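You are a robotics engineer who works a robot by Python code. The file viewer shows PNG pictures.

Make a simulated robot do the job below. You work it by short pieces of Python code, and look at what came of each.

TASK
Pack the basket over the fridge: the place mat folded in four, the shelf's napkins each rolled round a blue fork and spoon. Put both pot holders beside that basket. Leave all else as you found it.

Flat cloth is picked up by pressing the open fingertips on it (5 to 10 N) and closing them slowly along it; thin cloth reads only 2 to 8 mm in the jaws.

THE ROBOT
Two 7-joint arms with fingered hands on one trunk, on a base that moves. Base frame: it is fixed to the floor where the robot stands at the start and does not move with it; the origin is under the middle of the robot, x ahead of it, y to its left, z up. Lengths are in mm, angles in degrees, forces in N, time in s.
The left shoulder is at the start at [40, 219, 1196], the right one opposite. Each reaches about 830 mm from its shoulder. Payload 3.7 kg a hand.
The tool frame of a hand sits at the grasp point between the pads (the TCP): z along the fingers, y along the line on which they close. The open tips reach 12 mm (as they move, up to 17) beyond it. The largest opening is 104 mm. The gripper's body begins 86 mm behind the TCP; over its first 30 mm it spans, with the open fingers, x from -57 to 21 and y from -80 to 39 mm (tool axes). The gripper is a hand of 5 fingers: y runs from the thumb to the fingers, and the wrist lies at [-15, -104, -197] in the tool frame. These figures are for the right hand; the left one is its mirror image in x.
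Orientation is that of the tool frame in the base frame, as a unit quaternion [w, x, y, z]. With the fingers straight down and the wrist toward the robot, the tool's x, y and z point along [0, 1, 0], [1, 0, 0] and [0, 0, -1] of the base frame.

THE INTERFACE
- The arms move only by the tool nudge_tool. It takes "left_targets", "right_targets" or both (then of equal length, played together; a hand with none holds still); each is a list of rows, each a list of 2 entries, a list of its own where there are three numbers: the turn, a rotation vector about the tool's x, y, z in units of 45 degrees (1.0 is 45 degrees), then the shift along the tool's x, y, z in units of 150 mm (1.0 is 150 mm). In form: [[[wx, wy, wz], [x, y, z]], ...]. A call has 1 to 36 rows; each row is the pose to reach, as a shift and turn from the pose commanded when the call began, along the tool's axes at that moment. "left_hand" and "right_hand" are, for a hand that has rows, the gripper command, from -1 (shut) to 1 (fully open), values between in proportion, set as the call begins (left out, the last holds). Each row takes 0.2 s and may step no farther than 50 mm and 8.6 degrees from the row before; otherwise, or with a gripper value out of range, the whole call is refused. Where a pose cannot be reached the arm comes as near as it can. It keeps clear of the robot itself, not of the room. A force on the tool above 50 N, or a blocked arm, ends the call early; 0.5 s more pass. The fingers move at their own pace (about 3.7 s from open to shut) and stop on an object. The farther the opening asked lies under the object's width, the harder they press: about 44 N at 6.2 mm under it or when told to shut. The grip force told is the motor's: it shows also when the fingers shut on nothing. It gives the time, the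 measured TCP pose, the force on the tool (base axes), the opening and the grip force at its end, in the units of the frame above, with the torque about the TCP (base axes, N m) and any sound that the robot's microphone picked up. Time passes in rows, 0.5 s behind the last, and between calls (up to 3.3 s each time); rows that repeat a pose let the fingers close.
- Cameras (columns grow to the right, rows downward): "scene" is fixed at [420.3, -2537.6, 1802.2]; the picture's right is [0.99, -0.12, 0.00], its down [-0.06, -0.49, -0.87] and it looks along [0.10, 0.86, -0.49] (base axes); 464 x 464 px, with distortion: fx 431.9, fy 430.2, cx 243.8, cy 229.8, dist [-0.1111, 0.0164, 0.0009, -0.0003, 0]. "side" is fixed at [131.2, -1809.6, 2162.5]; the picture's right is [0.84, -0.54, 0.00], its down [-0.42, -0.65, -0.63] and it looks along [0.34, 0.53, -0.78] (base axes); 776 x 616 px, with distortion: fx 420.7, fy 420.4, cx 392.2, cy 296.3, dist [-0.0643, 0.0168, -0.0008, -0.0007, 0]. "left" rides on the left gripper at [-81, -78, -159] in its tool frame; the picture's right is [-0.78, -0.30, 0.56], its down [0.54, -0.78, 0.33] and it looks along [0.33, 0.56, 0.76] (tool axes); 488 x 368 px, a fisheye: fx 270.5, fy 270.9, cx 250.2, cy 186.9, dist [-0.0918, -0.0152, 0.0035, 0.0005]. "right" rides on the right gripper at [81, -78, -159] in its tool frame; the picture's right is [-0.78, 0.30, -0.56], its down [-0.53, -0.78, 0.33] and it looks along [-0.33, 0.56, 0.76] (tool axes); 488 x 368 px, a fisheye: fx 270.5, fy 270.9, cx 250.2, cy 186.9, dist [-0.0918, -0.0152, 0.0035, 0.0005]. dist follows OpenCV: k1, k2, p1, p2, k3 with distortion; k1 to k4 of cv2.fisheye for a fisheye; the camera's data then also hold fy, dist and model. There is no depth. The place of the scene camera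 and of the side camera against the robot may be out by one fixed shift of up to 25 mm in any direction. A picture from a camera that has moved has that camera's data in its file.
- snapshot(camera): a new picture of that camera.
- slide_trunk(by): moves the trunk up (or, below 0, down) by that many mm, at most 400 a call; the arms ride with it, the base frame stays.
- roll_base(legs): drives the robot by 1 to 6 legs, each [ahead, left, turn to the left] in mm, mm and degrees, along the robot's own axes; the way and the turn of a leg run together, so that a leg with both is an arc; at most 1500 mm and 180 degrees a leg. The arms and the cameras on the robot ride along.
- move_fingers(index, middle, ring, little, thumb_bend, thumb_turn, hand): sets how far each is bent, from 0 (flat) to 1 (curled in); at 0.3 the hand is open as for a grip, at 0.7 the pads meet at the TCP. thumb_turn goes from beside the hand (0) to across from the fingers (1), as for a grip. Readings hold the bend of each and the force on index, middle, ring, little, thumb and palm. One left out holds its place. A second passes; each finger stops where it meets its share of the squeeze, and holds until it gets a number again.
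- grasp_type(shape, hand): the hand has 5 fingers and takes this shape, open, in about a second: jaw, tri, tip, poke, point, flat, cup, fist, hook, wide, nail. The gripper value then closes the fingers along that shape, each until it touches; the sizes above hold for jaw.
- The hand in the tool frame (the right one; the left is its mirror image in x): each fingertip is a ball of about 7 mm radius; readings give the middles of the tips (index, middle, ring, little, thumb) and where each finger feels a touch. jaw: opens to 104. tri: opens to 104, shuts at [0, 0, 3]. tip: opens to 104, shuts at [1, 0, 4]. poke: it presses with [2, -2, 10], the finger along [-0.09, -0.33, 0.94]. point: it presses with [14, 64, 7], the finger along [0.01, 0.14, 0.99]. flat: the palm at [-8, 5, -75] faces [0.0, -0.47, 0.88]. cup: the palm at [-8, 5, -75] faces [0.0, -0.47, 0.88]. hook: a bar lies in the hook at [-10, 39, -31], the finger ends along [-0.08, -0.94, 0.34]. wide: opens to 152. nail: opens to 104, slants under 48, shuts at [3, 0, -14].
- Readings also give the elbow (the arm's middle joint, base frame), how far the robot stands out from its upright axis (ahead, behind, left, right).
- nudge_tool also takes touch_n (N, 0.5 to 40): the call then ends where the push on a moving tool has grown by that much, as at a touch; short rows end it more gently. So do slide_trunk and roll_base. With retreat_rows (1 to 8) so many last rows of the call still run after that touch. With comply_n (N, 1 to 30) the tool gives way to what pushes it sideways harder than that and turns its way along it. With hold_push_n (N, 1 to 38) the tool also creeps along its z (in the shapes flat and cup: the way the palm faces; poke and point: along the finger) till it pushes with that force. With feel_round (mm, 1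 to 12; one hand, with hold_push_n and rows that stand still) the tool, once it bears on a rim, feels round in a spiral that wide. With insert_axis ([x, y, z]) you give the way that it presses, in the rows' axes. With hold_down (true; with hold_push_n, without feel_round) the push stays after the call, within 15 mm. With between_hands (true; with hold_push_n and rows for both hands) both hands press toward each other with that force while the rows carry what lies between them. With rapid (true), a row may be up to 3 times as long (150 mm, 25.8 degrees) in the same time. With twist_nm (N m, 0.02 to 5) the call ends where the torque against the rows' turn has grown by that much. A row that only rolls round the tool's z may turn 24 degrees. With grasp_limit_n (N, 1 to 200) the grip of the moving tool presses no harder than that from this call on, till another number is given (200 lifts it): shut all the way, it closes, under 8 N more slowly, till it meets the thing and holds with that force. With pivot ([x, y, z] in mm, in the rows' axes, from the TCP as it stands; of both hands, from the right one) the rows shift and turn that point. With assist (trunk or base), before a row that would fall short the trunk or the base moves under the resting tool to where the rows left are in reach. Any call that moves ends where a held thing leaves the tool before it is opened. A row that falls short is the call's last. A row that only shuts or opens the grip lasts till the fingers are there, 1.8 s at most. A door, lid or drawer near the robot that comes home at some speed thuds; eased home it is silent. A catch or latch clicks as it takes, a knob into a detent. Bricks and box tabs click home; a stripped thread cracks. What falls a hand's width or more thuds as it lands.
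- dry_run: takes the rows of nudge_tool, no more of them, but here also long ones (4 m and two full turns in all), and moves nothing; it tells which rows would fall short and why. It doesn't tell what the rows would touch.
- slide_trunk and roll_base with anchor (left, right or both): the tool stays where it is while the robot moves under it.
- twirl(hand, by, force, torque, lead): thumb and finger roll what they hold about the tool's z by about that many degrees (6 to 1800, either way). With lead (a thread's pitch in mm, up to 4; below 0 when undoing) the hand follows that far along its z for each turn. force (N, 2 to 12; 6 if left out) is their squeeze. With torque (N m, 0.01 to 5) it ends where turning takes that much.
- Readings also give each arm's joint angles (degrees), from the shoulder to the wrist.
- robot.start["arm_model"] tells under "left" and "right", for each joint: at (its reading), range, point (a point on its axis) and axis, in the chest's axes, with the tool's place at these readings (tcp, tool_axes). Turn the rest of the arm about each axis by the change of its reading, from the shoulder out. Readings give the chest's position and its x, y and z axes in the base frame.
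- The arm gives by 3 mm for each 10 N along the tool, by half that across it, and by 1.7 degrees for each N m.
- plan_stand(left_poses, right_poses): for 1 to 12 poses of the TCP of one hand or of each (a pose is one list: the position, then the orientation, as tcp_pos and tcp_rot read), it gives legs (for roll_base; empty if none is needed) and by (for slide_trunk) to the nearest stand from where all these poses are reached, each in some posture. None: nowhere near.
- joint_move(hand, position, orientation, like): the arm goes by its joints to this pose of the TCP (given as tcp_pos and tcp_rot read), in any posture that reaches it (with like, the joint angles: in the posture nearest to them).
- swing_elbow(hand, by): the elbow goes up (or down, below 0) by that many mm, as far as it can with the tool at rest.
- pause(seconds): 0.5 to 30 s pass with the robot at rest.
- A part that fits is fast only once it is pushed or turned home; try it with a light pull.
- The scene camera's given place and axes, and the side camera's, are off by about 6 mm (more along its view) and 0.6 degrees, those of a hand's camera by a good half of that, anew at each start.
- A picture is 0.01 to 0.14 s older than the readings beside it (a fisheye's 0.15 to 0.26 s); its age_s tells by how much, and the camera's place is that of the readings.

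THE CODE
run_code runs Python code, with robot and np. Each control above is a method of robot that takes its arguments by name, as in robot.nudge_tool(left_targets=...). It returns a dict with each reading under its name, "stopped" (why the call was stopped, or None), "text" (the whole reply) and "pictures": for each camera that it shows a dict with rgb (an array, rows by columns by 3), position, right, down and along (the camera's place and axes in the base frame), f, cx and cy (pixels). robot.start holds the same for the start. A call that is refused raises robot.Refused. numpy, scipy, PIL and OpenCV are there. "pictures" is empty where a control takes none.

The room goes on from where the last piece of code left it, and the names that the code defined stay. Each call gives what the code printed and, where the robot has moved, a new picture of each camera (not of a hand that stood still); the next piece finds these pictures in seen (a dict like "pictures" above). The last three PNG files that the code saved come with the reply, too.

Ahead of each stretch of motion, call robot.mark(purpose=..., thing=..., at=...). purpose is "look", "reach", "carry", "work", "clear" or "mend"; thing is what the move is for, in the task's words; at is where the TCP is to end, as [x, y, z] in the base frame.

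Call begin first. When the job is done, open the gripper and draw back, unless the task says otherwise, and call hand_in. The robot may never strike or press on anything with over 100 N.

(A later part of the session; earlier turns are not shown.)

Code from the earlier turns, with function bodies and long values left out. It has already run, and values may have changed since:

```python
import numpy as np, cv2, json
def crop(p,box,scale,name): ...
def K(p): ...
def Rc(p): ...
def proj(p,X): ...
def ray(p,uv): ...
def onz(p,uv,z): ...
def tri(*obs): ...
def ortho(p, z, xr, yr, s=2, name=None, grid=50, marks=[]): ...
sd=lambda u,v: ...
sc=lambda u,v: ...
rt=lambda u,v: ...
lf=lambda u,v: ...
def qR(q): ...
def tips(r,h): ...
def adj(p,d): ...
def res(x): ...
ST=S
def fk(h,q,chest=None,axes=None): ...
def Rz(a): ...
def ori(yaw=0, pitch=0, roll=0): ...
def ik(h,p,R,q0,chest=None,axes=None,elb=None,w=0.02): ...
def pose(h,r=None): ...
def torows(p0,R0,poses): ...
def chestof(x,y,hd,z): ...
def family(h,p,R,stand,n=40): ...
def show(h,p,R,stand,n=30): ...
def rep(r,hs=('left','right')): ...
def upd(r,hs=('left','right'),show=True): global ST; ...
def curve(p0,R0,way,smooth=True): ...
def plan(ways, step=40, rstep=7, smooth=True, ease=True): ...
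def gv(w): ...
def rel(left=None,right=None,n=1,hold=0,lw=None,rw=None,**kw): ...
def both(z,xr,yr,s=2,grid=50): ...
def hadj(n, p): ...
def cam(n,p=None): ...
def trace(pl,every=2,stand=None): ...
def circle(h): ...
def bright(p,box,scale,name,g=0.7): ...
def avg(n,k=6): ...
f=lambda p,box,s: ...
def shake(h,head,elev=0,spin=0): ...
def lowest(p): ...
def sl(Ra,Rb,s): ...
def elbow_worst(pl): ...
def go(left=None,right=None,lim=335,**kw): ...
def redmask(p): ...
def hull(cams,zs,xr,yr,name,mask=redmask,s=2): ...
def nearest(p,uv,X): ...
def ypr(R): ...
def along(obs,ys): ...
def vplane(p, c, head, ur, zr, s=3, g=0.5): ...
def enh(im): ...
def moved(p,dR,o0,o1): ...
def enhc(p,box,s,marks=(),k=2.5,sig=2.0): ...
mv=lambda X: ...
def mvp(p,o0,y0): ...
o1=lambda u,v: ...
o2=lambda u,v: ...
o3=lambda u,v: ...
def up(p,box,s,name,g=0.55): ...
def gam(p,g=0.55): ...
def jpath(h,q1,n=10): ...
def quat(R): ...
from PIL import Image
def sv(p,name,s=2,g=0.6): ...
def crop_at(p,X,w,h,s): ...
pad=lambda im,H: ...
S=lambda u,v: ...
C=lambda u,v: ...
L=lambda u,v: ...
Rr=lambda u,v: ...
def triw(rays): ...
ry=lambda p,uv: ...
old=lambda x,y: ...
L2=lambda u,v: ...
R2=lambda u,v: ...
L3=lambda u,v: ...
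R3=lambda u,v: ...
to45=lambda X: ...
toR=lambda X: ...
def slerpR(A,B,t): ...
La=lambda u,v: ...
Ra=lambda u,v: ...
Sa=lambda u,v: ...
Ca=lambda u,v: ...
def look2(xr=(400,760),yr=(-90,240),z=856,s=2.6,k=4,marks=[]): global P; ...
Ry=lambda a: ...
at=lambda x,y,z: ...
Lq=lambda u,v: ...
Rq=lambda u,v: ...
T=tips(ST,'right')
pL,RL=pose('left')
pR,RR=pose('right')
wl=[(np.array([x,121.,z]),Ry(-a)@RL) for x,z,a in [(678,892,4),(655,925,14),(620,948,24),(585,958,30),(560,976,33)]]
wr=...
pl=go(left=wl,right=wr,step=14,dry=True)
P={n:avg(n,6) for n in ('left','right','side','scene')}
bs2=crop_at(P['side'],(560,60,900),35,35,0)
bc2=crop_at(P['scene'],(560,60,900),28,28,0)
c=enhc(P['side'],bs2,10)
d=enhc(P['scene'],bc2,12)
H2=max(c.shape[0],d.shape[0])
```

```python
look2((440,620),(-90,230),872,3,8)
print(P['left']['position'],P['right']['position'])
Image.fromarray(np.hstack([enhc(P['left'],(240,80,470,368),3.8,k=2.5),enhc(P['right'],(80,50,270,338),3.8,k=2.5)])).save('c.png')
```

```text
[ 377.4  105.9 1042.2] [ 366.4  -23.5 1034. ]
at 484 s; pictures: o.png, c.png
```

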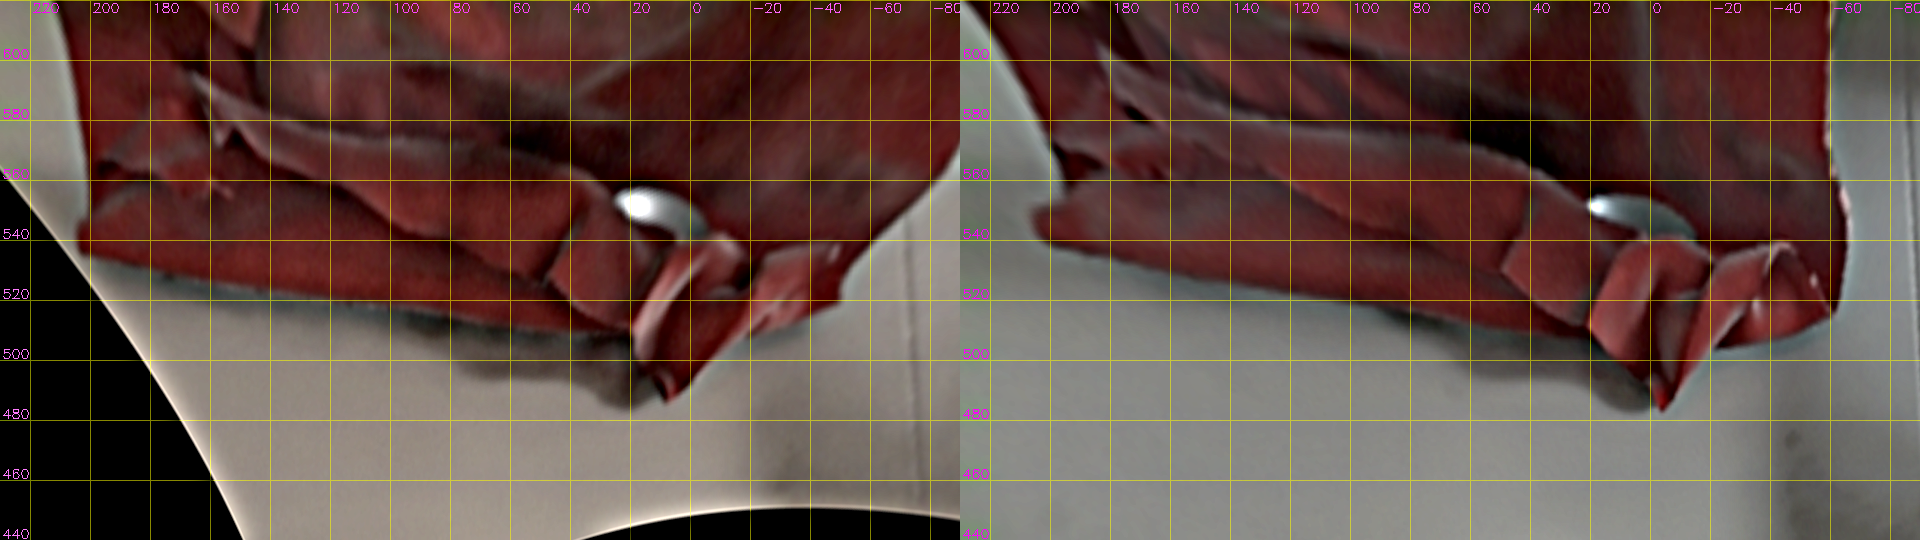

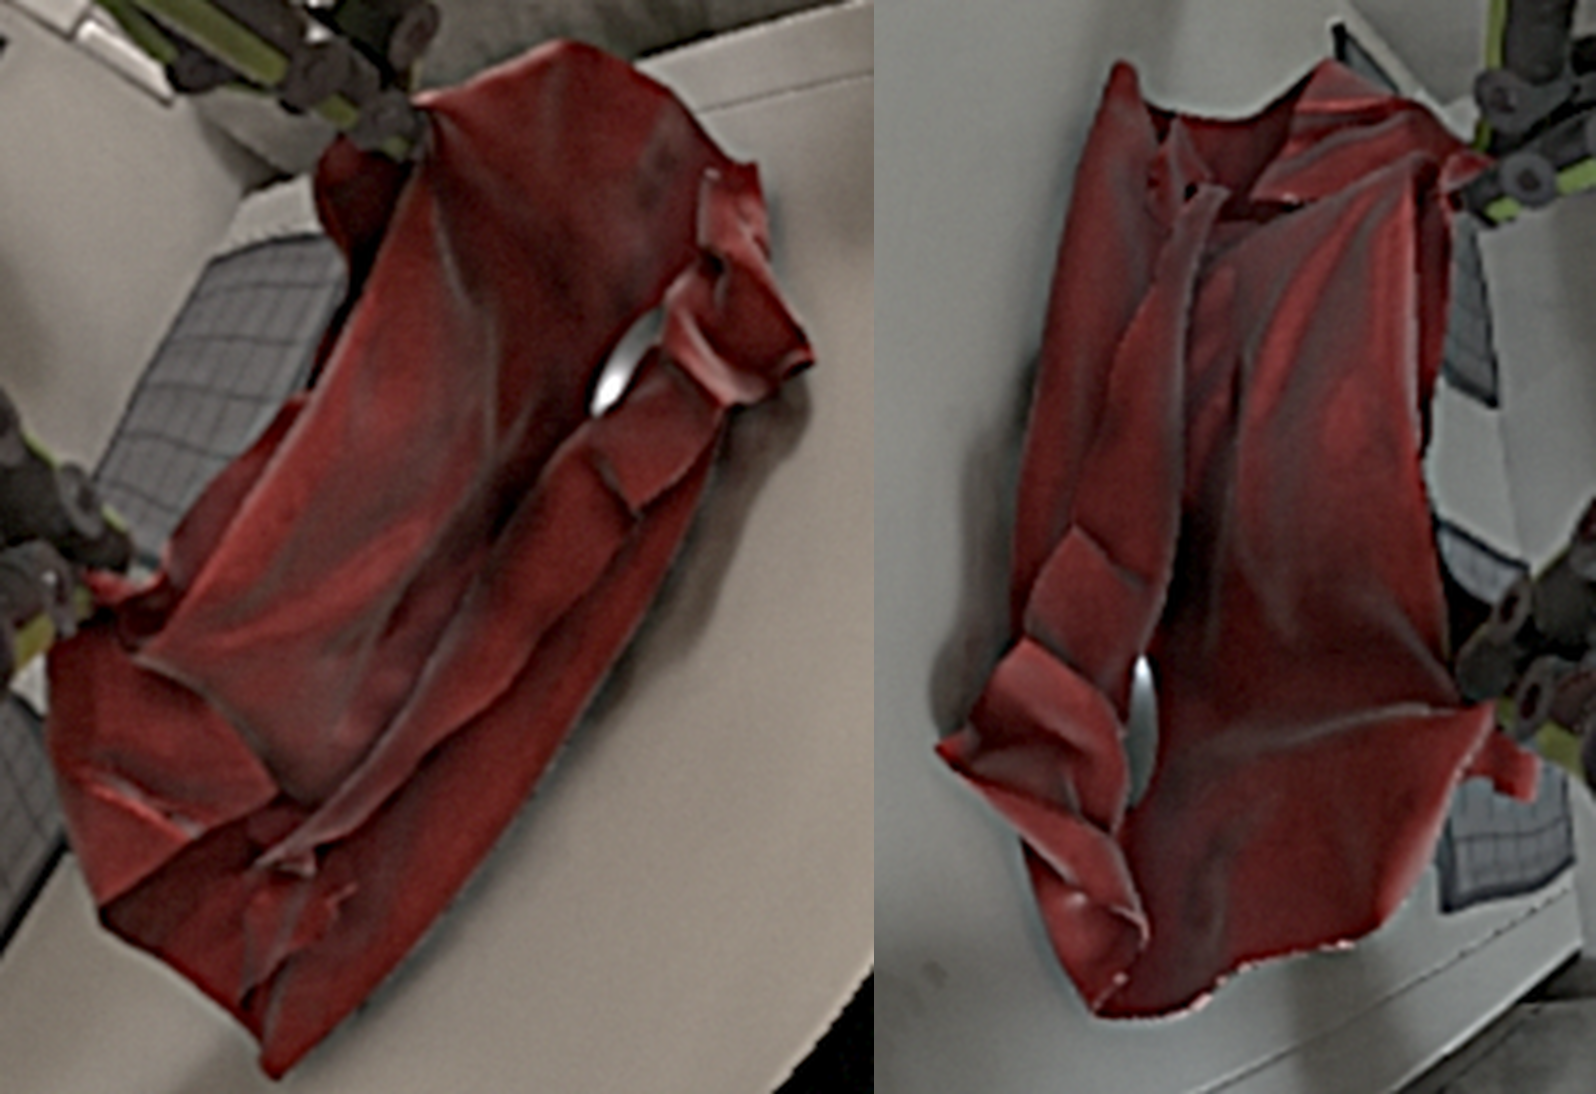

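```python
pL,RL=pose('left'); pR,RR=pose('right')
wl=[(np.array([x,121.,z]),Ry(-a)@RL) for x,z,a in [(520,962,1),(486,928,2),(470,895,3),(465,880,3)]]
wr=[(np.array([x,-6.,z]),Ry(-a)@RR) for x,z,a in [(510,953,1),(479,923,2),(467,893,3),(463,880,3)]]
pl=plan({'left':wl,'right':wr},12); trace(pl,4); print(elbow_worst(pl))
robot.mark(purpose='work',thing='red napkin',at=[465,121,880])
go(left=wl,right=wr,step=12,hold=1)
P={n:avg(n,6) for n in ('left','right','side','scene')}
sv(P['left'],'l.png'); sv(P['right'],'r.png')
c=enhc(P['side'],bs2,10); d=enhc(P['scene'],bc2,12); H2=max(c.shape[0],d.shape[0])
Image.fromarray(np.hstack([pad(c,H2),pad(d,H2)])).save('s.png')
```

```text
l [554. 121. 975.] [ -2.  48.  -0. 121.  51. -40. -20.] 0.0 E [ 116.  300. 1010.] W [ 380.  200. 1090.]
l [511. 121. 956.] [-16.  47.   6. 127.  50. -34. -22.] 0.0 E [  63.  298. 1011.] W [ 334.  201. 1068.]
l [481. 121. 919.] [-26.  45.   7. 127.  50. -24. -27.] 0.0 E [  23.  292. 1016.] W [ 302.  201. 1028.]
l [465. 121. 880.] [-30.  45.   3. 123.  50. -15. -32.] 0.0 E [   8.  292. 1022.] W [285. 201. 987.]
r [542.  -6. 966.] [ 69.   7. -92. 102.  10. -65.  42.] 0.0 E [ 399. -391. 1109.] W [ 392.  -98. 1103.]
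r [501.  -6. 947.] [ 65.   6. -95. 107.   3. -71.  45.] 0.0 E [ 390. -388. 1088.] W [ 348.  -98. 1081.]
r [475.  -6. 915.] [ 60.   6. -99. 108.  -5. -73.  49.] 0.0 E [ 377. -385. 1064.] W [ 319.  -98. 1046.]
r [463.  -6. 880.] [  56.    5. -102.  105.  -11.  -72.   51.] 0.0 E [ 365. -383. 1045.] W [ 305.  -98. 1009.]
308.0600198508497
t 486.7 stopped: None
  left [464.5 121.7 879.1] ypr [-43.3  30.9  23.4] F [0.0, -0.3, 0.3] w 0.0 g 44.0 ff [0.0, 0.1, 0.1, 0.1, 0.0, 0.1] 
      q [-31.  46.   3. 123.  50. -14. -31.] elb [9.0, 294.0, 1028.1]
  right [462.7  -5.1 879.9] ypr [ 61.8  19.4 -33.2] F [0.7, -0.6, 0.0] w 0.0 g 20.0 ff [0.1, 0.0, 0.0, 0.0, 0.0, 0.1] 
      q [  56.    5. -102.  105.  -12.  -72.   51.] elb [364.2, -385.0, 1043.0]
  base [64.0, -155.8, 0.1] chest z 1224.7 ["left joints allow a turn about the tool's z of: [20.0, -50.0]", "right joints allow a turn about the tool's z of: [60.0, -150.0]", 'stops so far: 1']
at 487 s; pictures: scene, right, left, side, l.png, r.png, s.png
```

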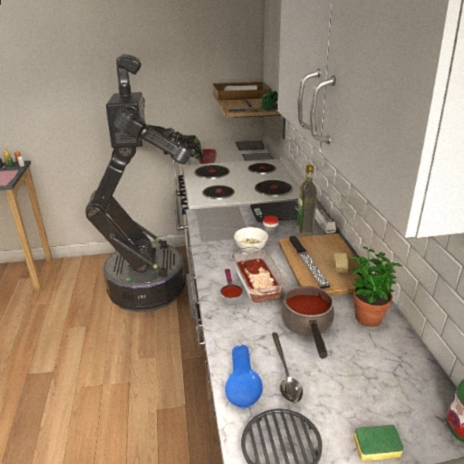

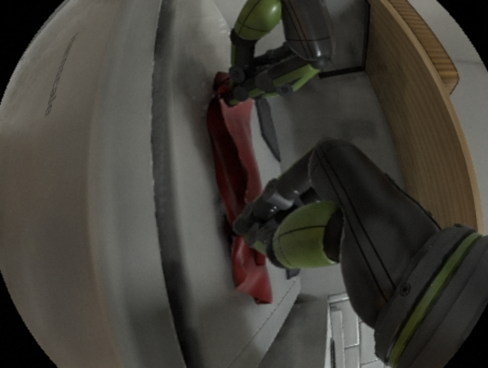

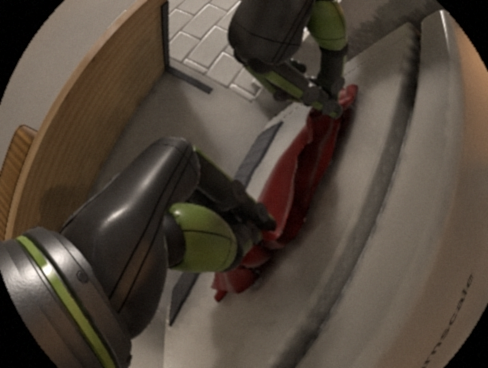

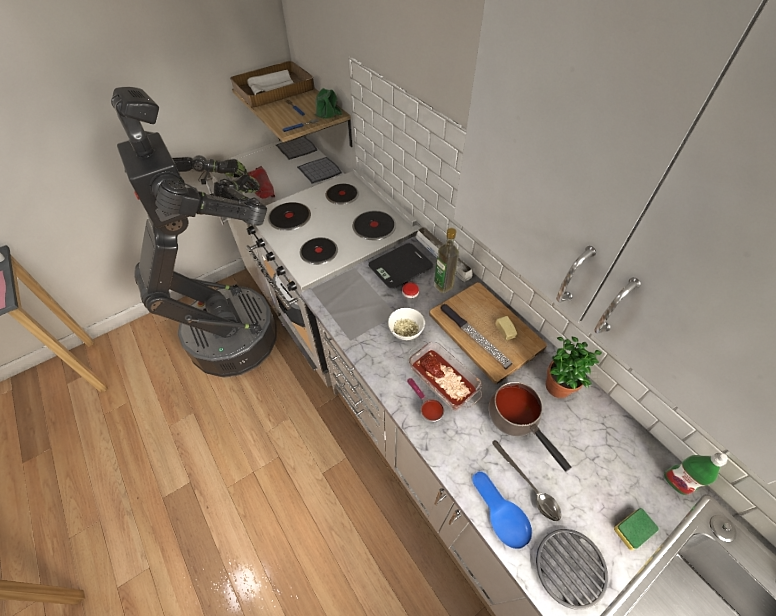

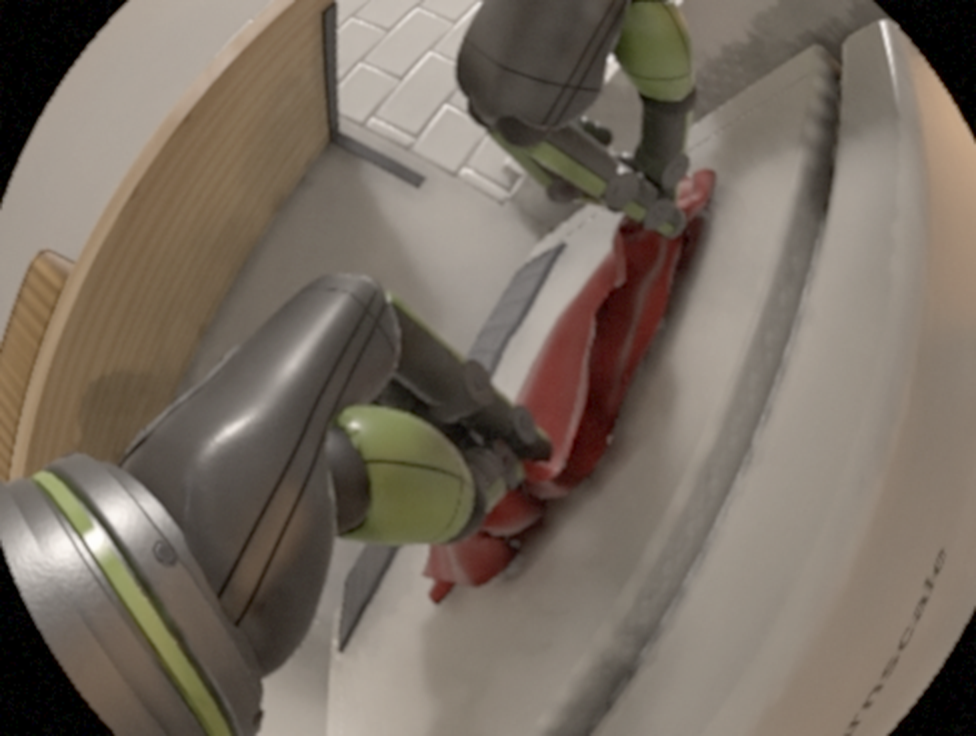

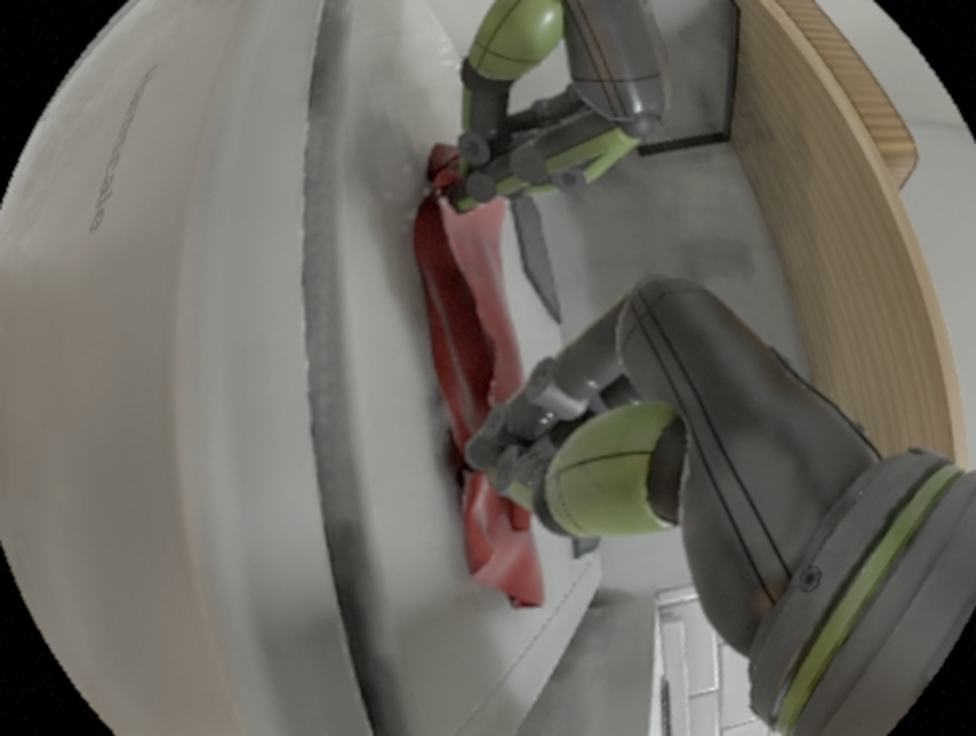

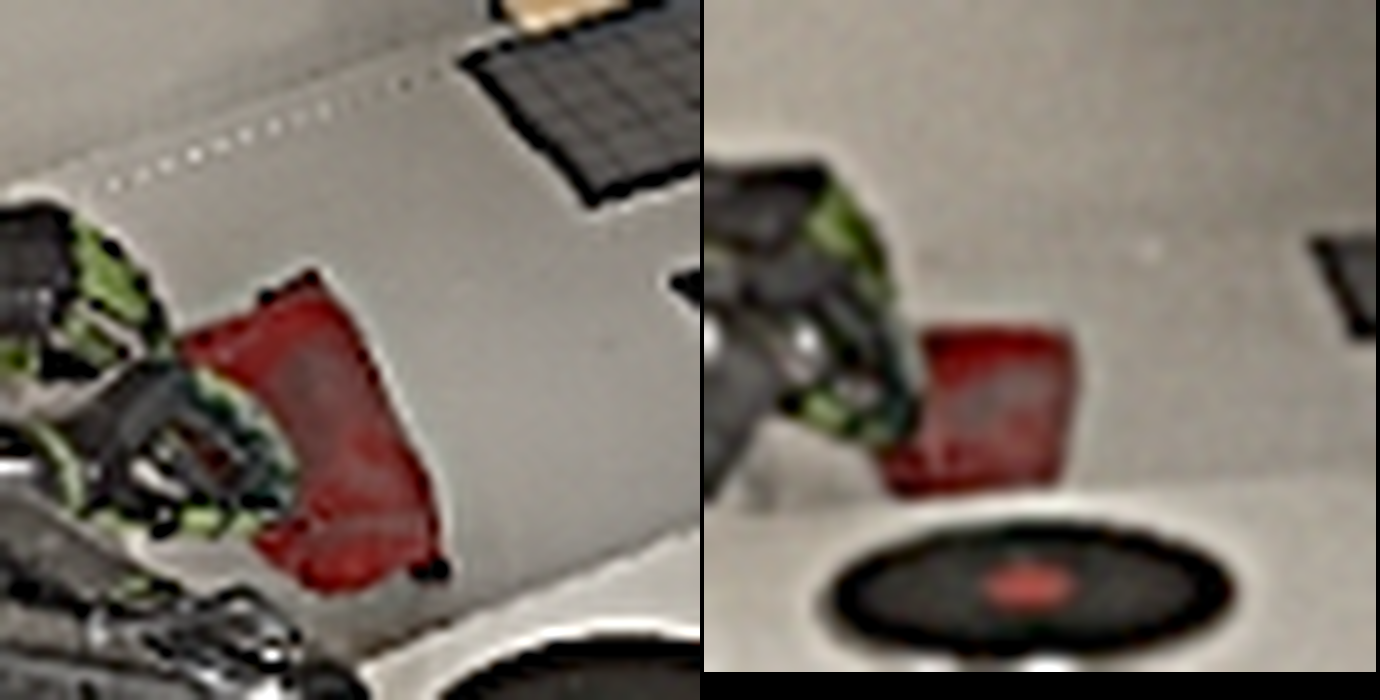

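```python
ortho(gam(P['side'],0.8),868,(420,640),(-100,260),3,'s.png',grid=20)
rel(left=(-3,0,-4),right=(-3,0,-4),n=1)
robot.mark(purpose='clear',thing='red napkin',at=[540,150,935])
rel(left=(0,0,2),right=(0,0,2),n=2,hold=1,lw=24,rw=24)
pL,RL=pose('left'); pR,RR=pose('right')
wl=[(pL+[-10,3,20],RL),(np.array([480,140,925.]),ori(-30,18,12)),(np.array([550,160,940.]),ori(-12,4,0))]
wr=[(pR+[-10,-3,20],RR),(np.array([480,-35,925.]),ori(45,12,-16)),(np.array([550,-65,940.]),ori(25,4,0))]
pl=plan({'left':wl,'right':wr},30)
print([int(np.linalg.norm(a+A@[-81,-78,-159]-b-B@[81,-78,-159])) for (a,A),(b,B) in zip(pl['left'],pl['right'])], elbow_worst(pl))
go(left=wl,right=wr,lw=60,rw=60,step=30,hold=1)
look2((410,640),(-90,230),868,3,8)
Image.fromarray(np.hstack([enhc(P['left'],(200,80,488,368),3.3,k=2.5),enhc(P['right'],(0,80,260,368),3.3,k=2.5)])).save('c.png')
print(P['left']['position'],P['right']['position'])
```

```text
t 487.3 stopped: None
  left [461.9 121.2 875.8] ypr [-43.3  30.9  23.4] F [-0.2, -0.2, 0.3] w 0.0 g 44.6 ff [0.0, 0.0, 0.1, 0.1, 0.0, 0.0] 
      q [-31.  46.   2. 122.  50. -13. -32.] elb [7.1, 294.1, 1028.0]
  right [460.   -5.1 876. ] ypr [ 61.8  19.3 -33.1] F [0.5, -0.1, 0.1] w 0.0 g 19.6 ff [0.0, 0.0, 0.1, 0.0, 0.0, 0.0] 
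      q [  55.    5. -103.  105.  -12.  -72.   52.] elb [362.0, -384.0, 1041.0]
  base [64.0, -155.8, 0.1] chest z 1224.7 ["left joints allow a turn about the tool's z of: [20.0, -40.0]", "right joints allow a turn about the tool's z of: [60.0, -150.0]", 'stops so far: 1']
t 488.6 stopped: None
  left [462.6 121.6 877.1] ypr [-43.3  30.9  23.4] F [-0.2, -0.3, 0.2] w 23.9 g 0.1 ff [0.0, 0.1, 0.0, 0.0, 0.0, 0.1] 
      q [-31.  46.   3. 123.  50. -14. -31.] elb [7.1, 294.1, 1028.0]
  right [459.2  -4.8 877.9] ypr [ 61.8  19.4 -33.2] F [0.5, -0.3, 0.0] w 23.7 g 0.1 ff [0.1, 0.1, 0.1, 0.0, 0.0, 0.0] 
      q [  55.    5. -102.  105.  -12.  -72.   51.] elb [362.0, -384.0, 1041.0]
  base [64.0, -155.8, 0.1] chest z 1224.7 ["left joints allow a turn about the tool's z of: [20.0, -40.0]", "right joints allow a turn about the tool's z of: [60.0, -150.0]", 'stops so far: 1']
[132, 134, 136, 139, 135, 131, 128, 128, 128] 317.054040040256
t 491.1 stopped: None
  left [548.7 159.7 941. ] ypr [-12.1   4.5  -0.1] F [-0.3, -0.4, 0.3] w 58.7 g 0.1 ff [0.1, 0.1, 0.0, 0.0, 0.0, 0.1] 
      q [ 15.  45.  -5. 114.  45. -76.  10.] elb [181.1, 286.1, 1010.1]
  right [549.9 -65.7 939.7] ypr [25.1  3.9 -0.1] F [-0.3, -0.3, -0.2] w 60.2 g 0.1 ff [0.0, 0.0, 0.0, 0.0, 0.1, 0.1] 
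      q [ 61.  10. -74.  98.  29. -79.  55.] elb [382.1, -411.1, 1075.0]
  base [64.0, -155.8, 0.1] chest z 1223.9 ["left joints allow a turn about the tool's z of: [190.0, -70.0]", "right joints allow a turn about the tool's z of: [110.0, -130.0]", 'stops so far: 1']
[ 443.3   99.6 1092.8] [ 434.7  -29.7 1092.4]
at 491 s; pictures: scene, right, left, side, s.png, o.png, c.png
```

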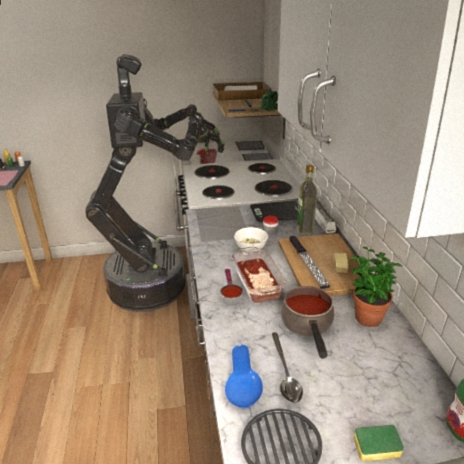

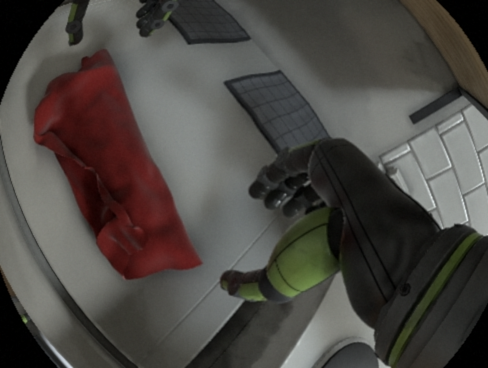

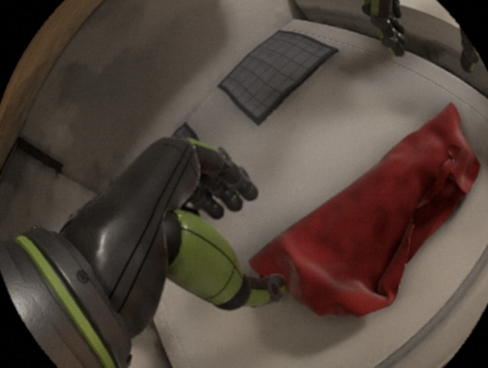

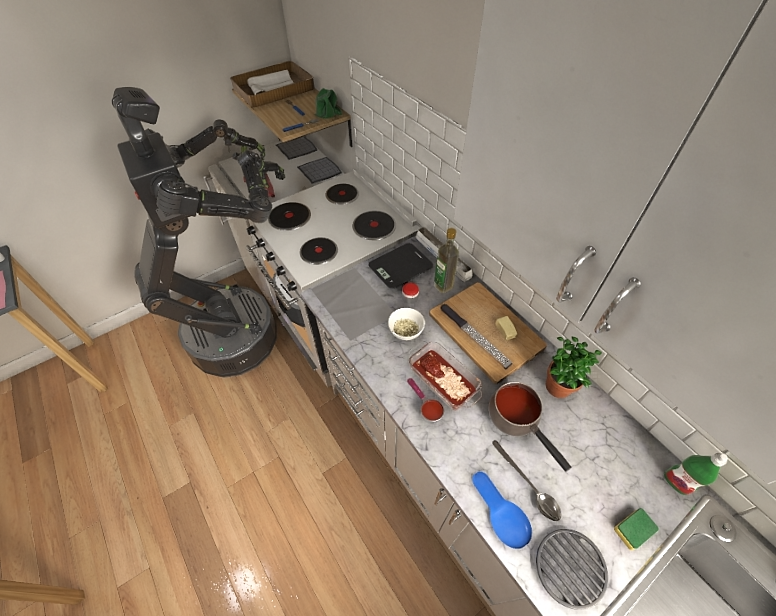

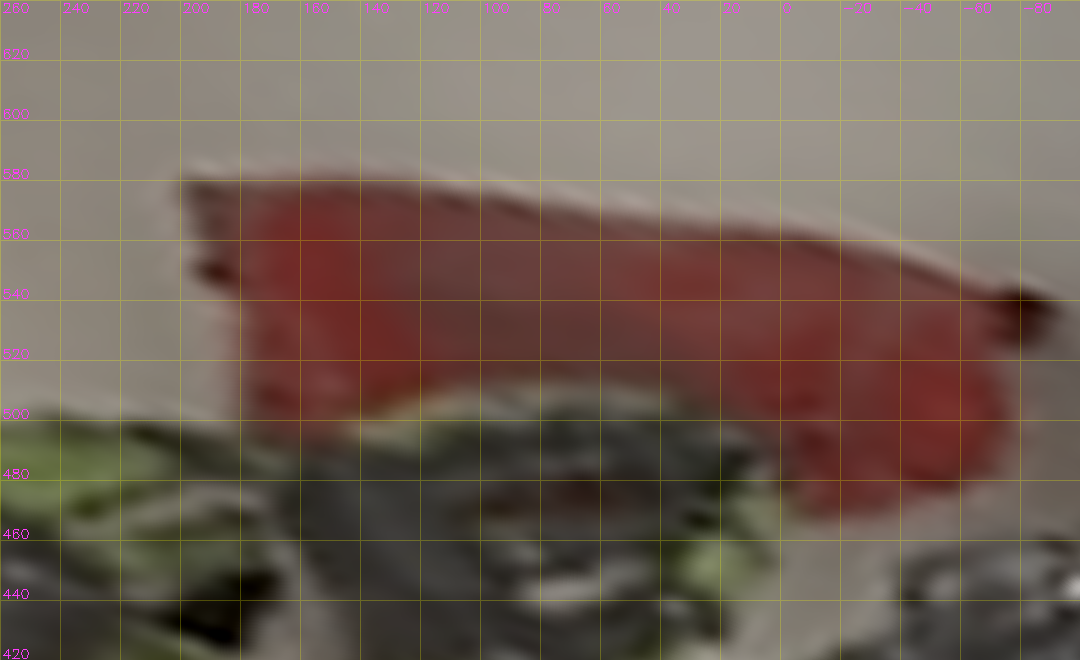

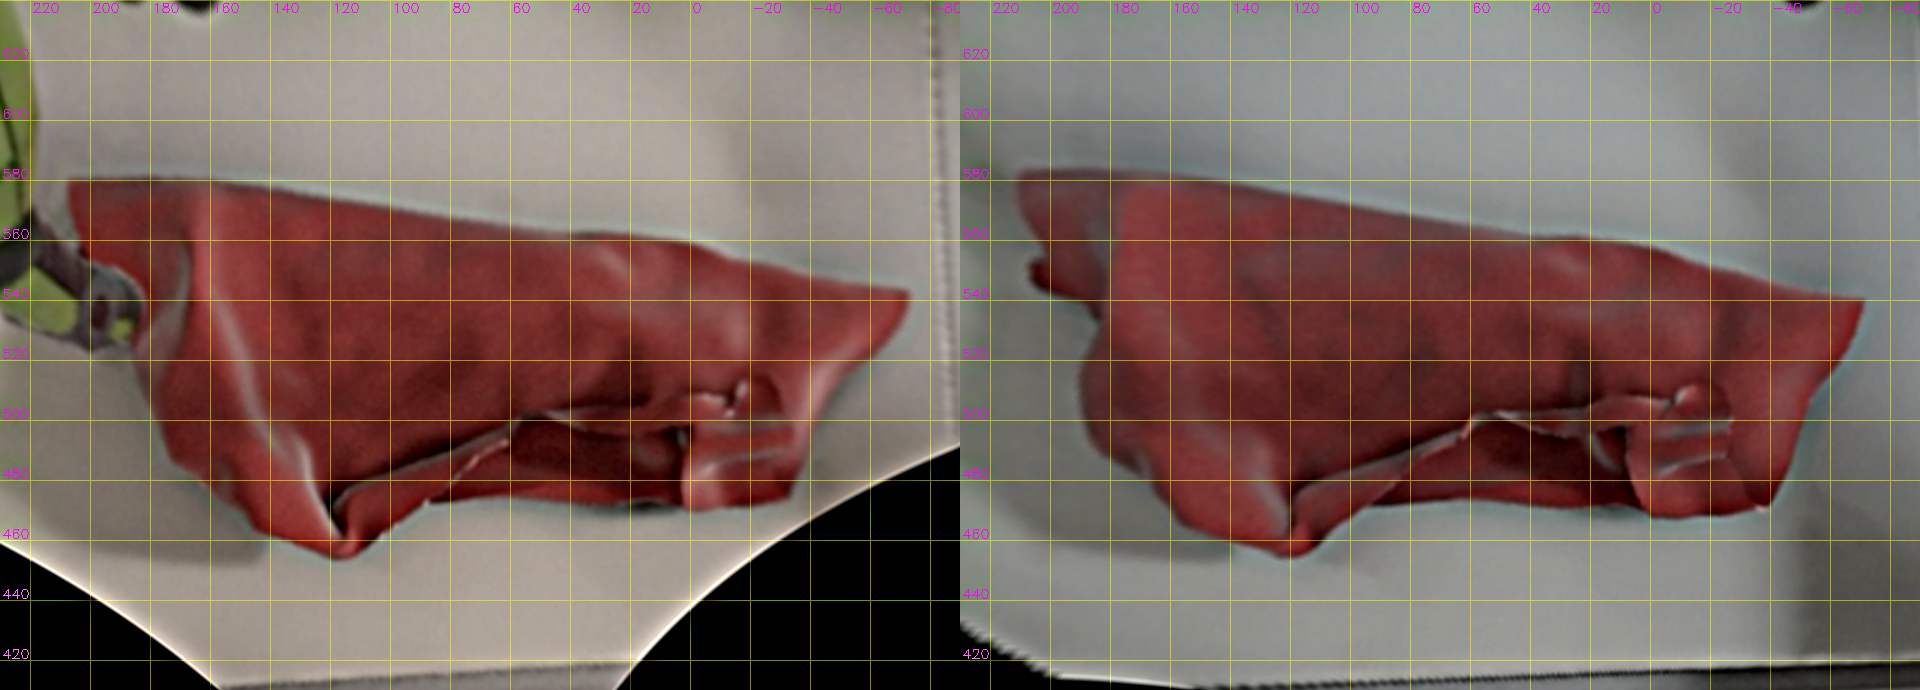

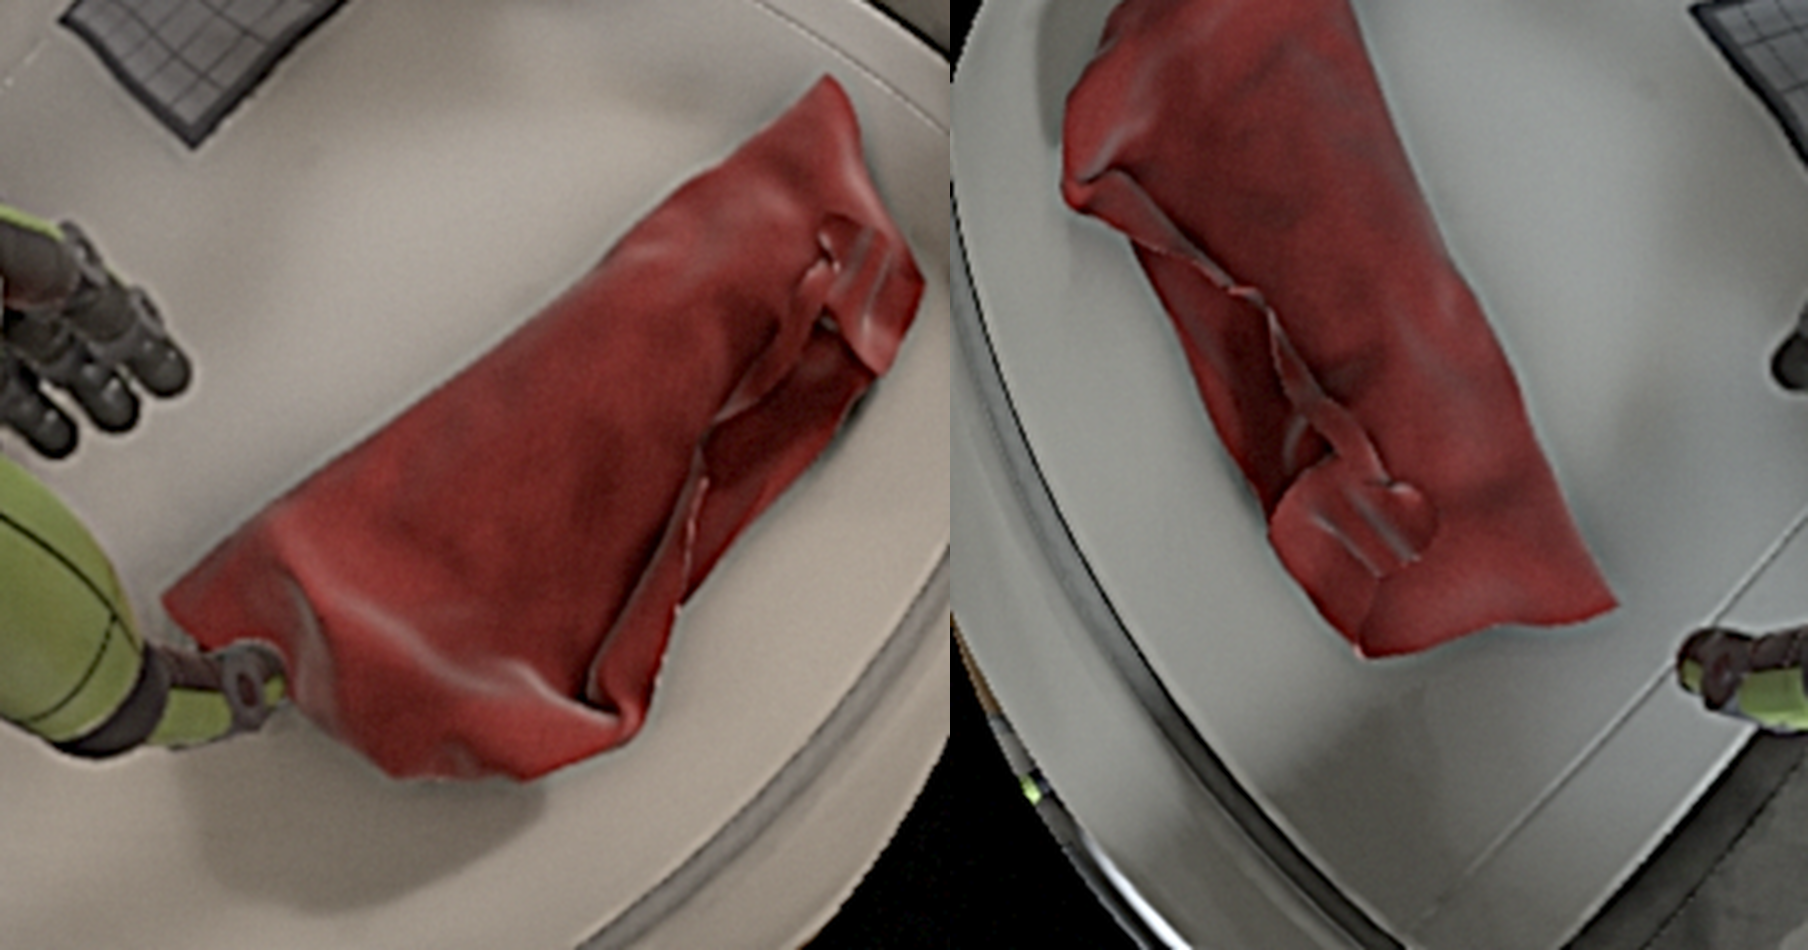

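```python
def Rb(yaw,pitch,tilt): return ori(yaw,pitch,-tilt)
ways=[(np.array([548,105,862.]),ori(-7,0,-8)),(np.array([520,110,930.]),ori(0,5,-10)),(np.array([470,130,1080.]),ori(35,10,-14)),(np.array([465,170,1290.]),ori(75,5,-16)),(np.array([600,250,1320.]),ori(90,0,-16)),(np.array([720,300,1290.]),ori(92,5,-16)),(np.array([720,218,1215.]),ori(92,0,-16))]
pl=plan({'left':ways},50,9); trace(pl,2); print(elbow_worst(pl))
rows=torows(*pose('left'),ways)
print(robot.dry_run(left_targets=rows)['text'])
```

```text
l [549. 148. 919.] [ 14.  42.  -7. 112.  42. -74.  10.] 0.0 E [ 179.  278. 1000.] W [ 437.  190. 1109.]
l [543. 106. 874.] [ 11.  35.  -9. 111.  35. -72.  19.] 0.0 E [172. 244. 970.] W [ 437.  159. 1064.]
l [508. 113. 960.] [  8.  36.  -1. 129.  30. -86.  34.] 0.0 E [161. 250. 972.] W [ 378.  147. 1139.]
l [ 479.  122. 1029.] [  16.   34.   -1.  142.   21. -108.   50.] 0.0 E [195. 241. 975.] W [ 336.  118. 1201.]
l [ 469.  134. 1110.] [  64.   65.  -46.  142.   49. -113.  101.] 3.6 E [ 241.  348. 1173.] W [ 333.   91. 1281.]
l [ 466.  147. 1208.] [ 127.   63.  -94.  132.   75. -113.  120.] 0.0 E [ 233.  341. 1318.] W [ 342.   75. 1379.]
l [ 465.  168. 1288.] [ 155.   52. -118.  116.   90. -113.  125.] 0.0 E [ 202.  305. 1409.] W [ 368.   70. 1464.]
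l [ 537.  218. 1315.] [ 149.   46. -122.   93.   85. -110.  117.] 0.0 E [ 231.  284. 1417.] W [ 458.  115. 1497.]
l [ 625.  261. 1319.] [ 138.   36. -124.   64.   82. -103.  106.] 0.0 E [ 290.  238. 1415.] W [ 557.  153. 1502.]
l [ 714.  298. 1298.] [ 117.   14. -124.    9.   81.  -91.   82.] 0.4 E [ 386.  128. 1357.] W [ 650.  177. 1475.]
l [ 720.  238. 1229.] [ 119.   23. -123.   40.   82.  -93.  106.] 0.0 E [ 370.  172. 1362.] W [ 655.  129. 1414.]
l [ 720.  218. 1215.] [ 119.   23. -123.   44.   83.  -93.  110.] 0.0 E [ 371.  172. 1360.] W [ 655.  111. 1400.]
350.6116260990085
left hand would fall short: row 6 (row 6: the arm is stretched; short by 5.0 mm and 0.0 degrees; another posture of the arm reaches the last pose; with assist the robot looks for a place from which the rows are in reach)
left fingertips at the last pose, as now bent (base frame): [[727.0, 255.0, 1213.0], [710.0, 254.0, 1208.0], [693.0, 255.0, 1206.0], [675.0, 255.0, 1215.0], [723.0, 180.0, 1212.0]]
at 491 s; pictures: scene, side
```

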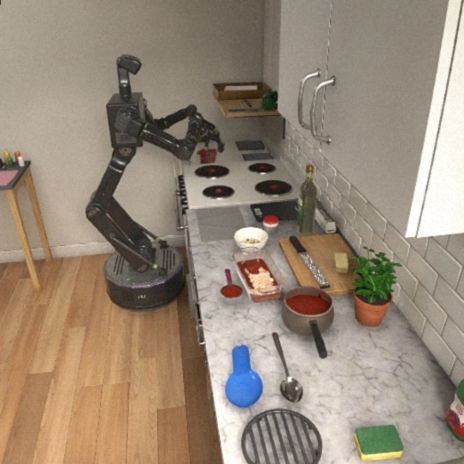

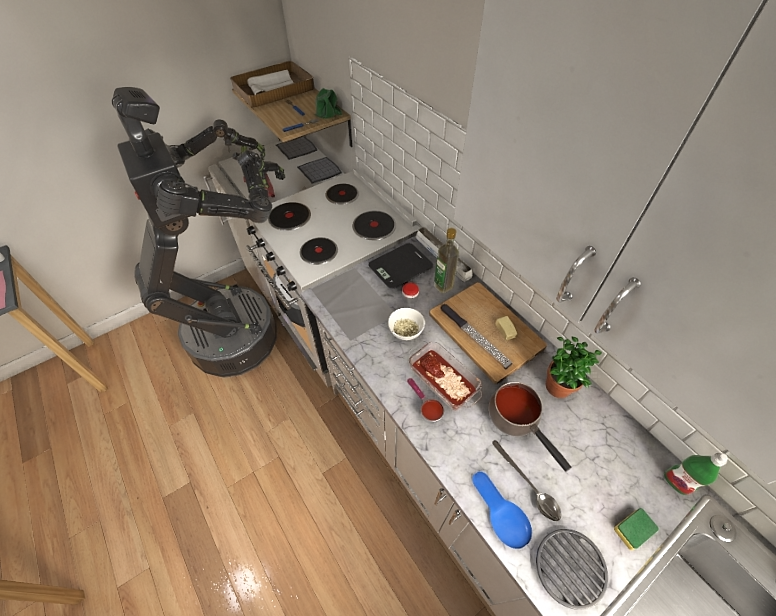

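```python
RL=ori(-7,-3,-8)
robot.mark(purpose='reach',thing='red napkin roll',at=[550,105,864])
go(left=[(np.array([550,115,915.]),RL),(np.array([550,105,884.]),RL)],right=[(np.array([540,-110,945.]),ori(25,8,0)),(np.array([525,-140,955.]),ori(25,12,0))],lw=58,step=30)
rel(left=(0,0,-25),n=4,touch_n=3)
print(tips(ST,'left'))
P={n:avg(n,6) for n in ('left','right')}
Image.fromarray(np.hstack([enhc(P['left'],(150,60,488,368),3,k=2),enhc(P['right'],(0,0,260,308),3,k=2)])).save('c.png')
```

```text
t 492.5 stopped: None
  left [550.9 105.3 883.5] ypr [-7.3 -3.4 -7.9] F [-0.2, -0.2, 0.1] w 58.0 g 0.0 ff [0.0, 0.0, 0.0, 0.0, 0.0, 0.0] 
      q [ 18.  36. -13. 107.  40. -78.  17.] elb [201.0, 249.1, 985.1]
  right [ 525.3 -141.   955.3] ypr [25. 12.  0.] F [0.7, -0.4, 0.5] w 60.2 g 0.1 ff [0.0, 0.0, 0.0, 0.1, 0.0, 0.0] 
      q [ 56.  27. -73. 118.  22. -77.  58.] elb [350.0, -499.0, 1068.2]
  base [64.0, -155.8, 0.1] chest z 1224.3 ["left joints allow a turn about the tool's z of: [180.0, -70.0]", "right joints allow a turn about the tool's z of: [50.0, -220.0]", 'stops so far: 1']
t 494.1 stopped: stopped in row 4 (left hand): the force on the tool changed by as much as was asked; the commanded pose now lies on the row's line, as far along as the tool got
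  left [551.  104.7 864.8] ypr [-7.3 -3.3 -7.9] F [-0.5, -0.7, 1.0] w 58.0 g 0.0 ff [0.1, 1.2, 0.1, 0.1, 0.0, 0.0] 
      q [ 16.  36. -13. 105.  39. -75.  16.] elb [195.0, 246.1, 980.0]
  base [64.0, -155.8, 0.1] chest z 1224.3 ["left joints allow a turn about the tool's z of: [180.0, -110.0]", 'stops so far: 1', "stopped in row 4 (left hand): the force on the tool changed by as much as was asked; the commanded pose now lies on the row's line, as far along as the tool got"]
[[585.4  93.9 859.5]
 [588.2 110.1 857.1]
 [590.  127.1 857.8]
 [595.3 143.6 868.2]
 [513.9 108.4 863.7]]
at 494 s; pictures: scene, right, left, side, c.png
```

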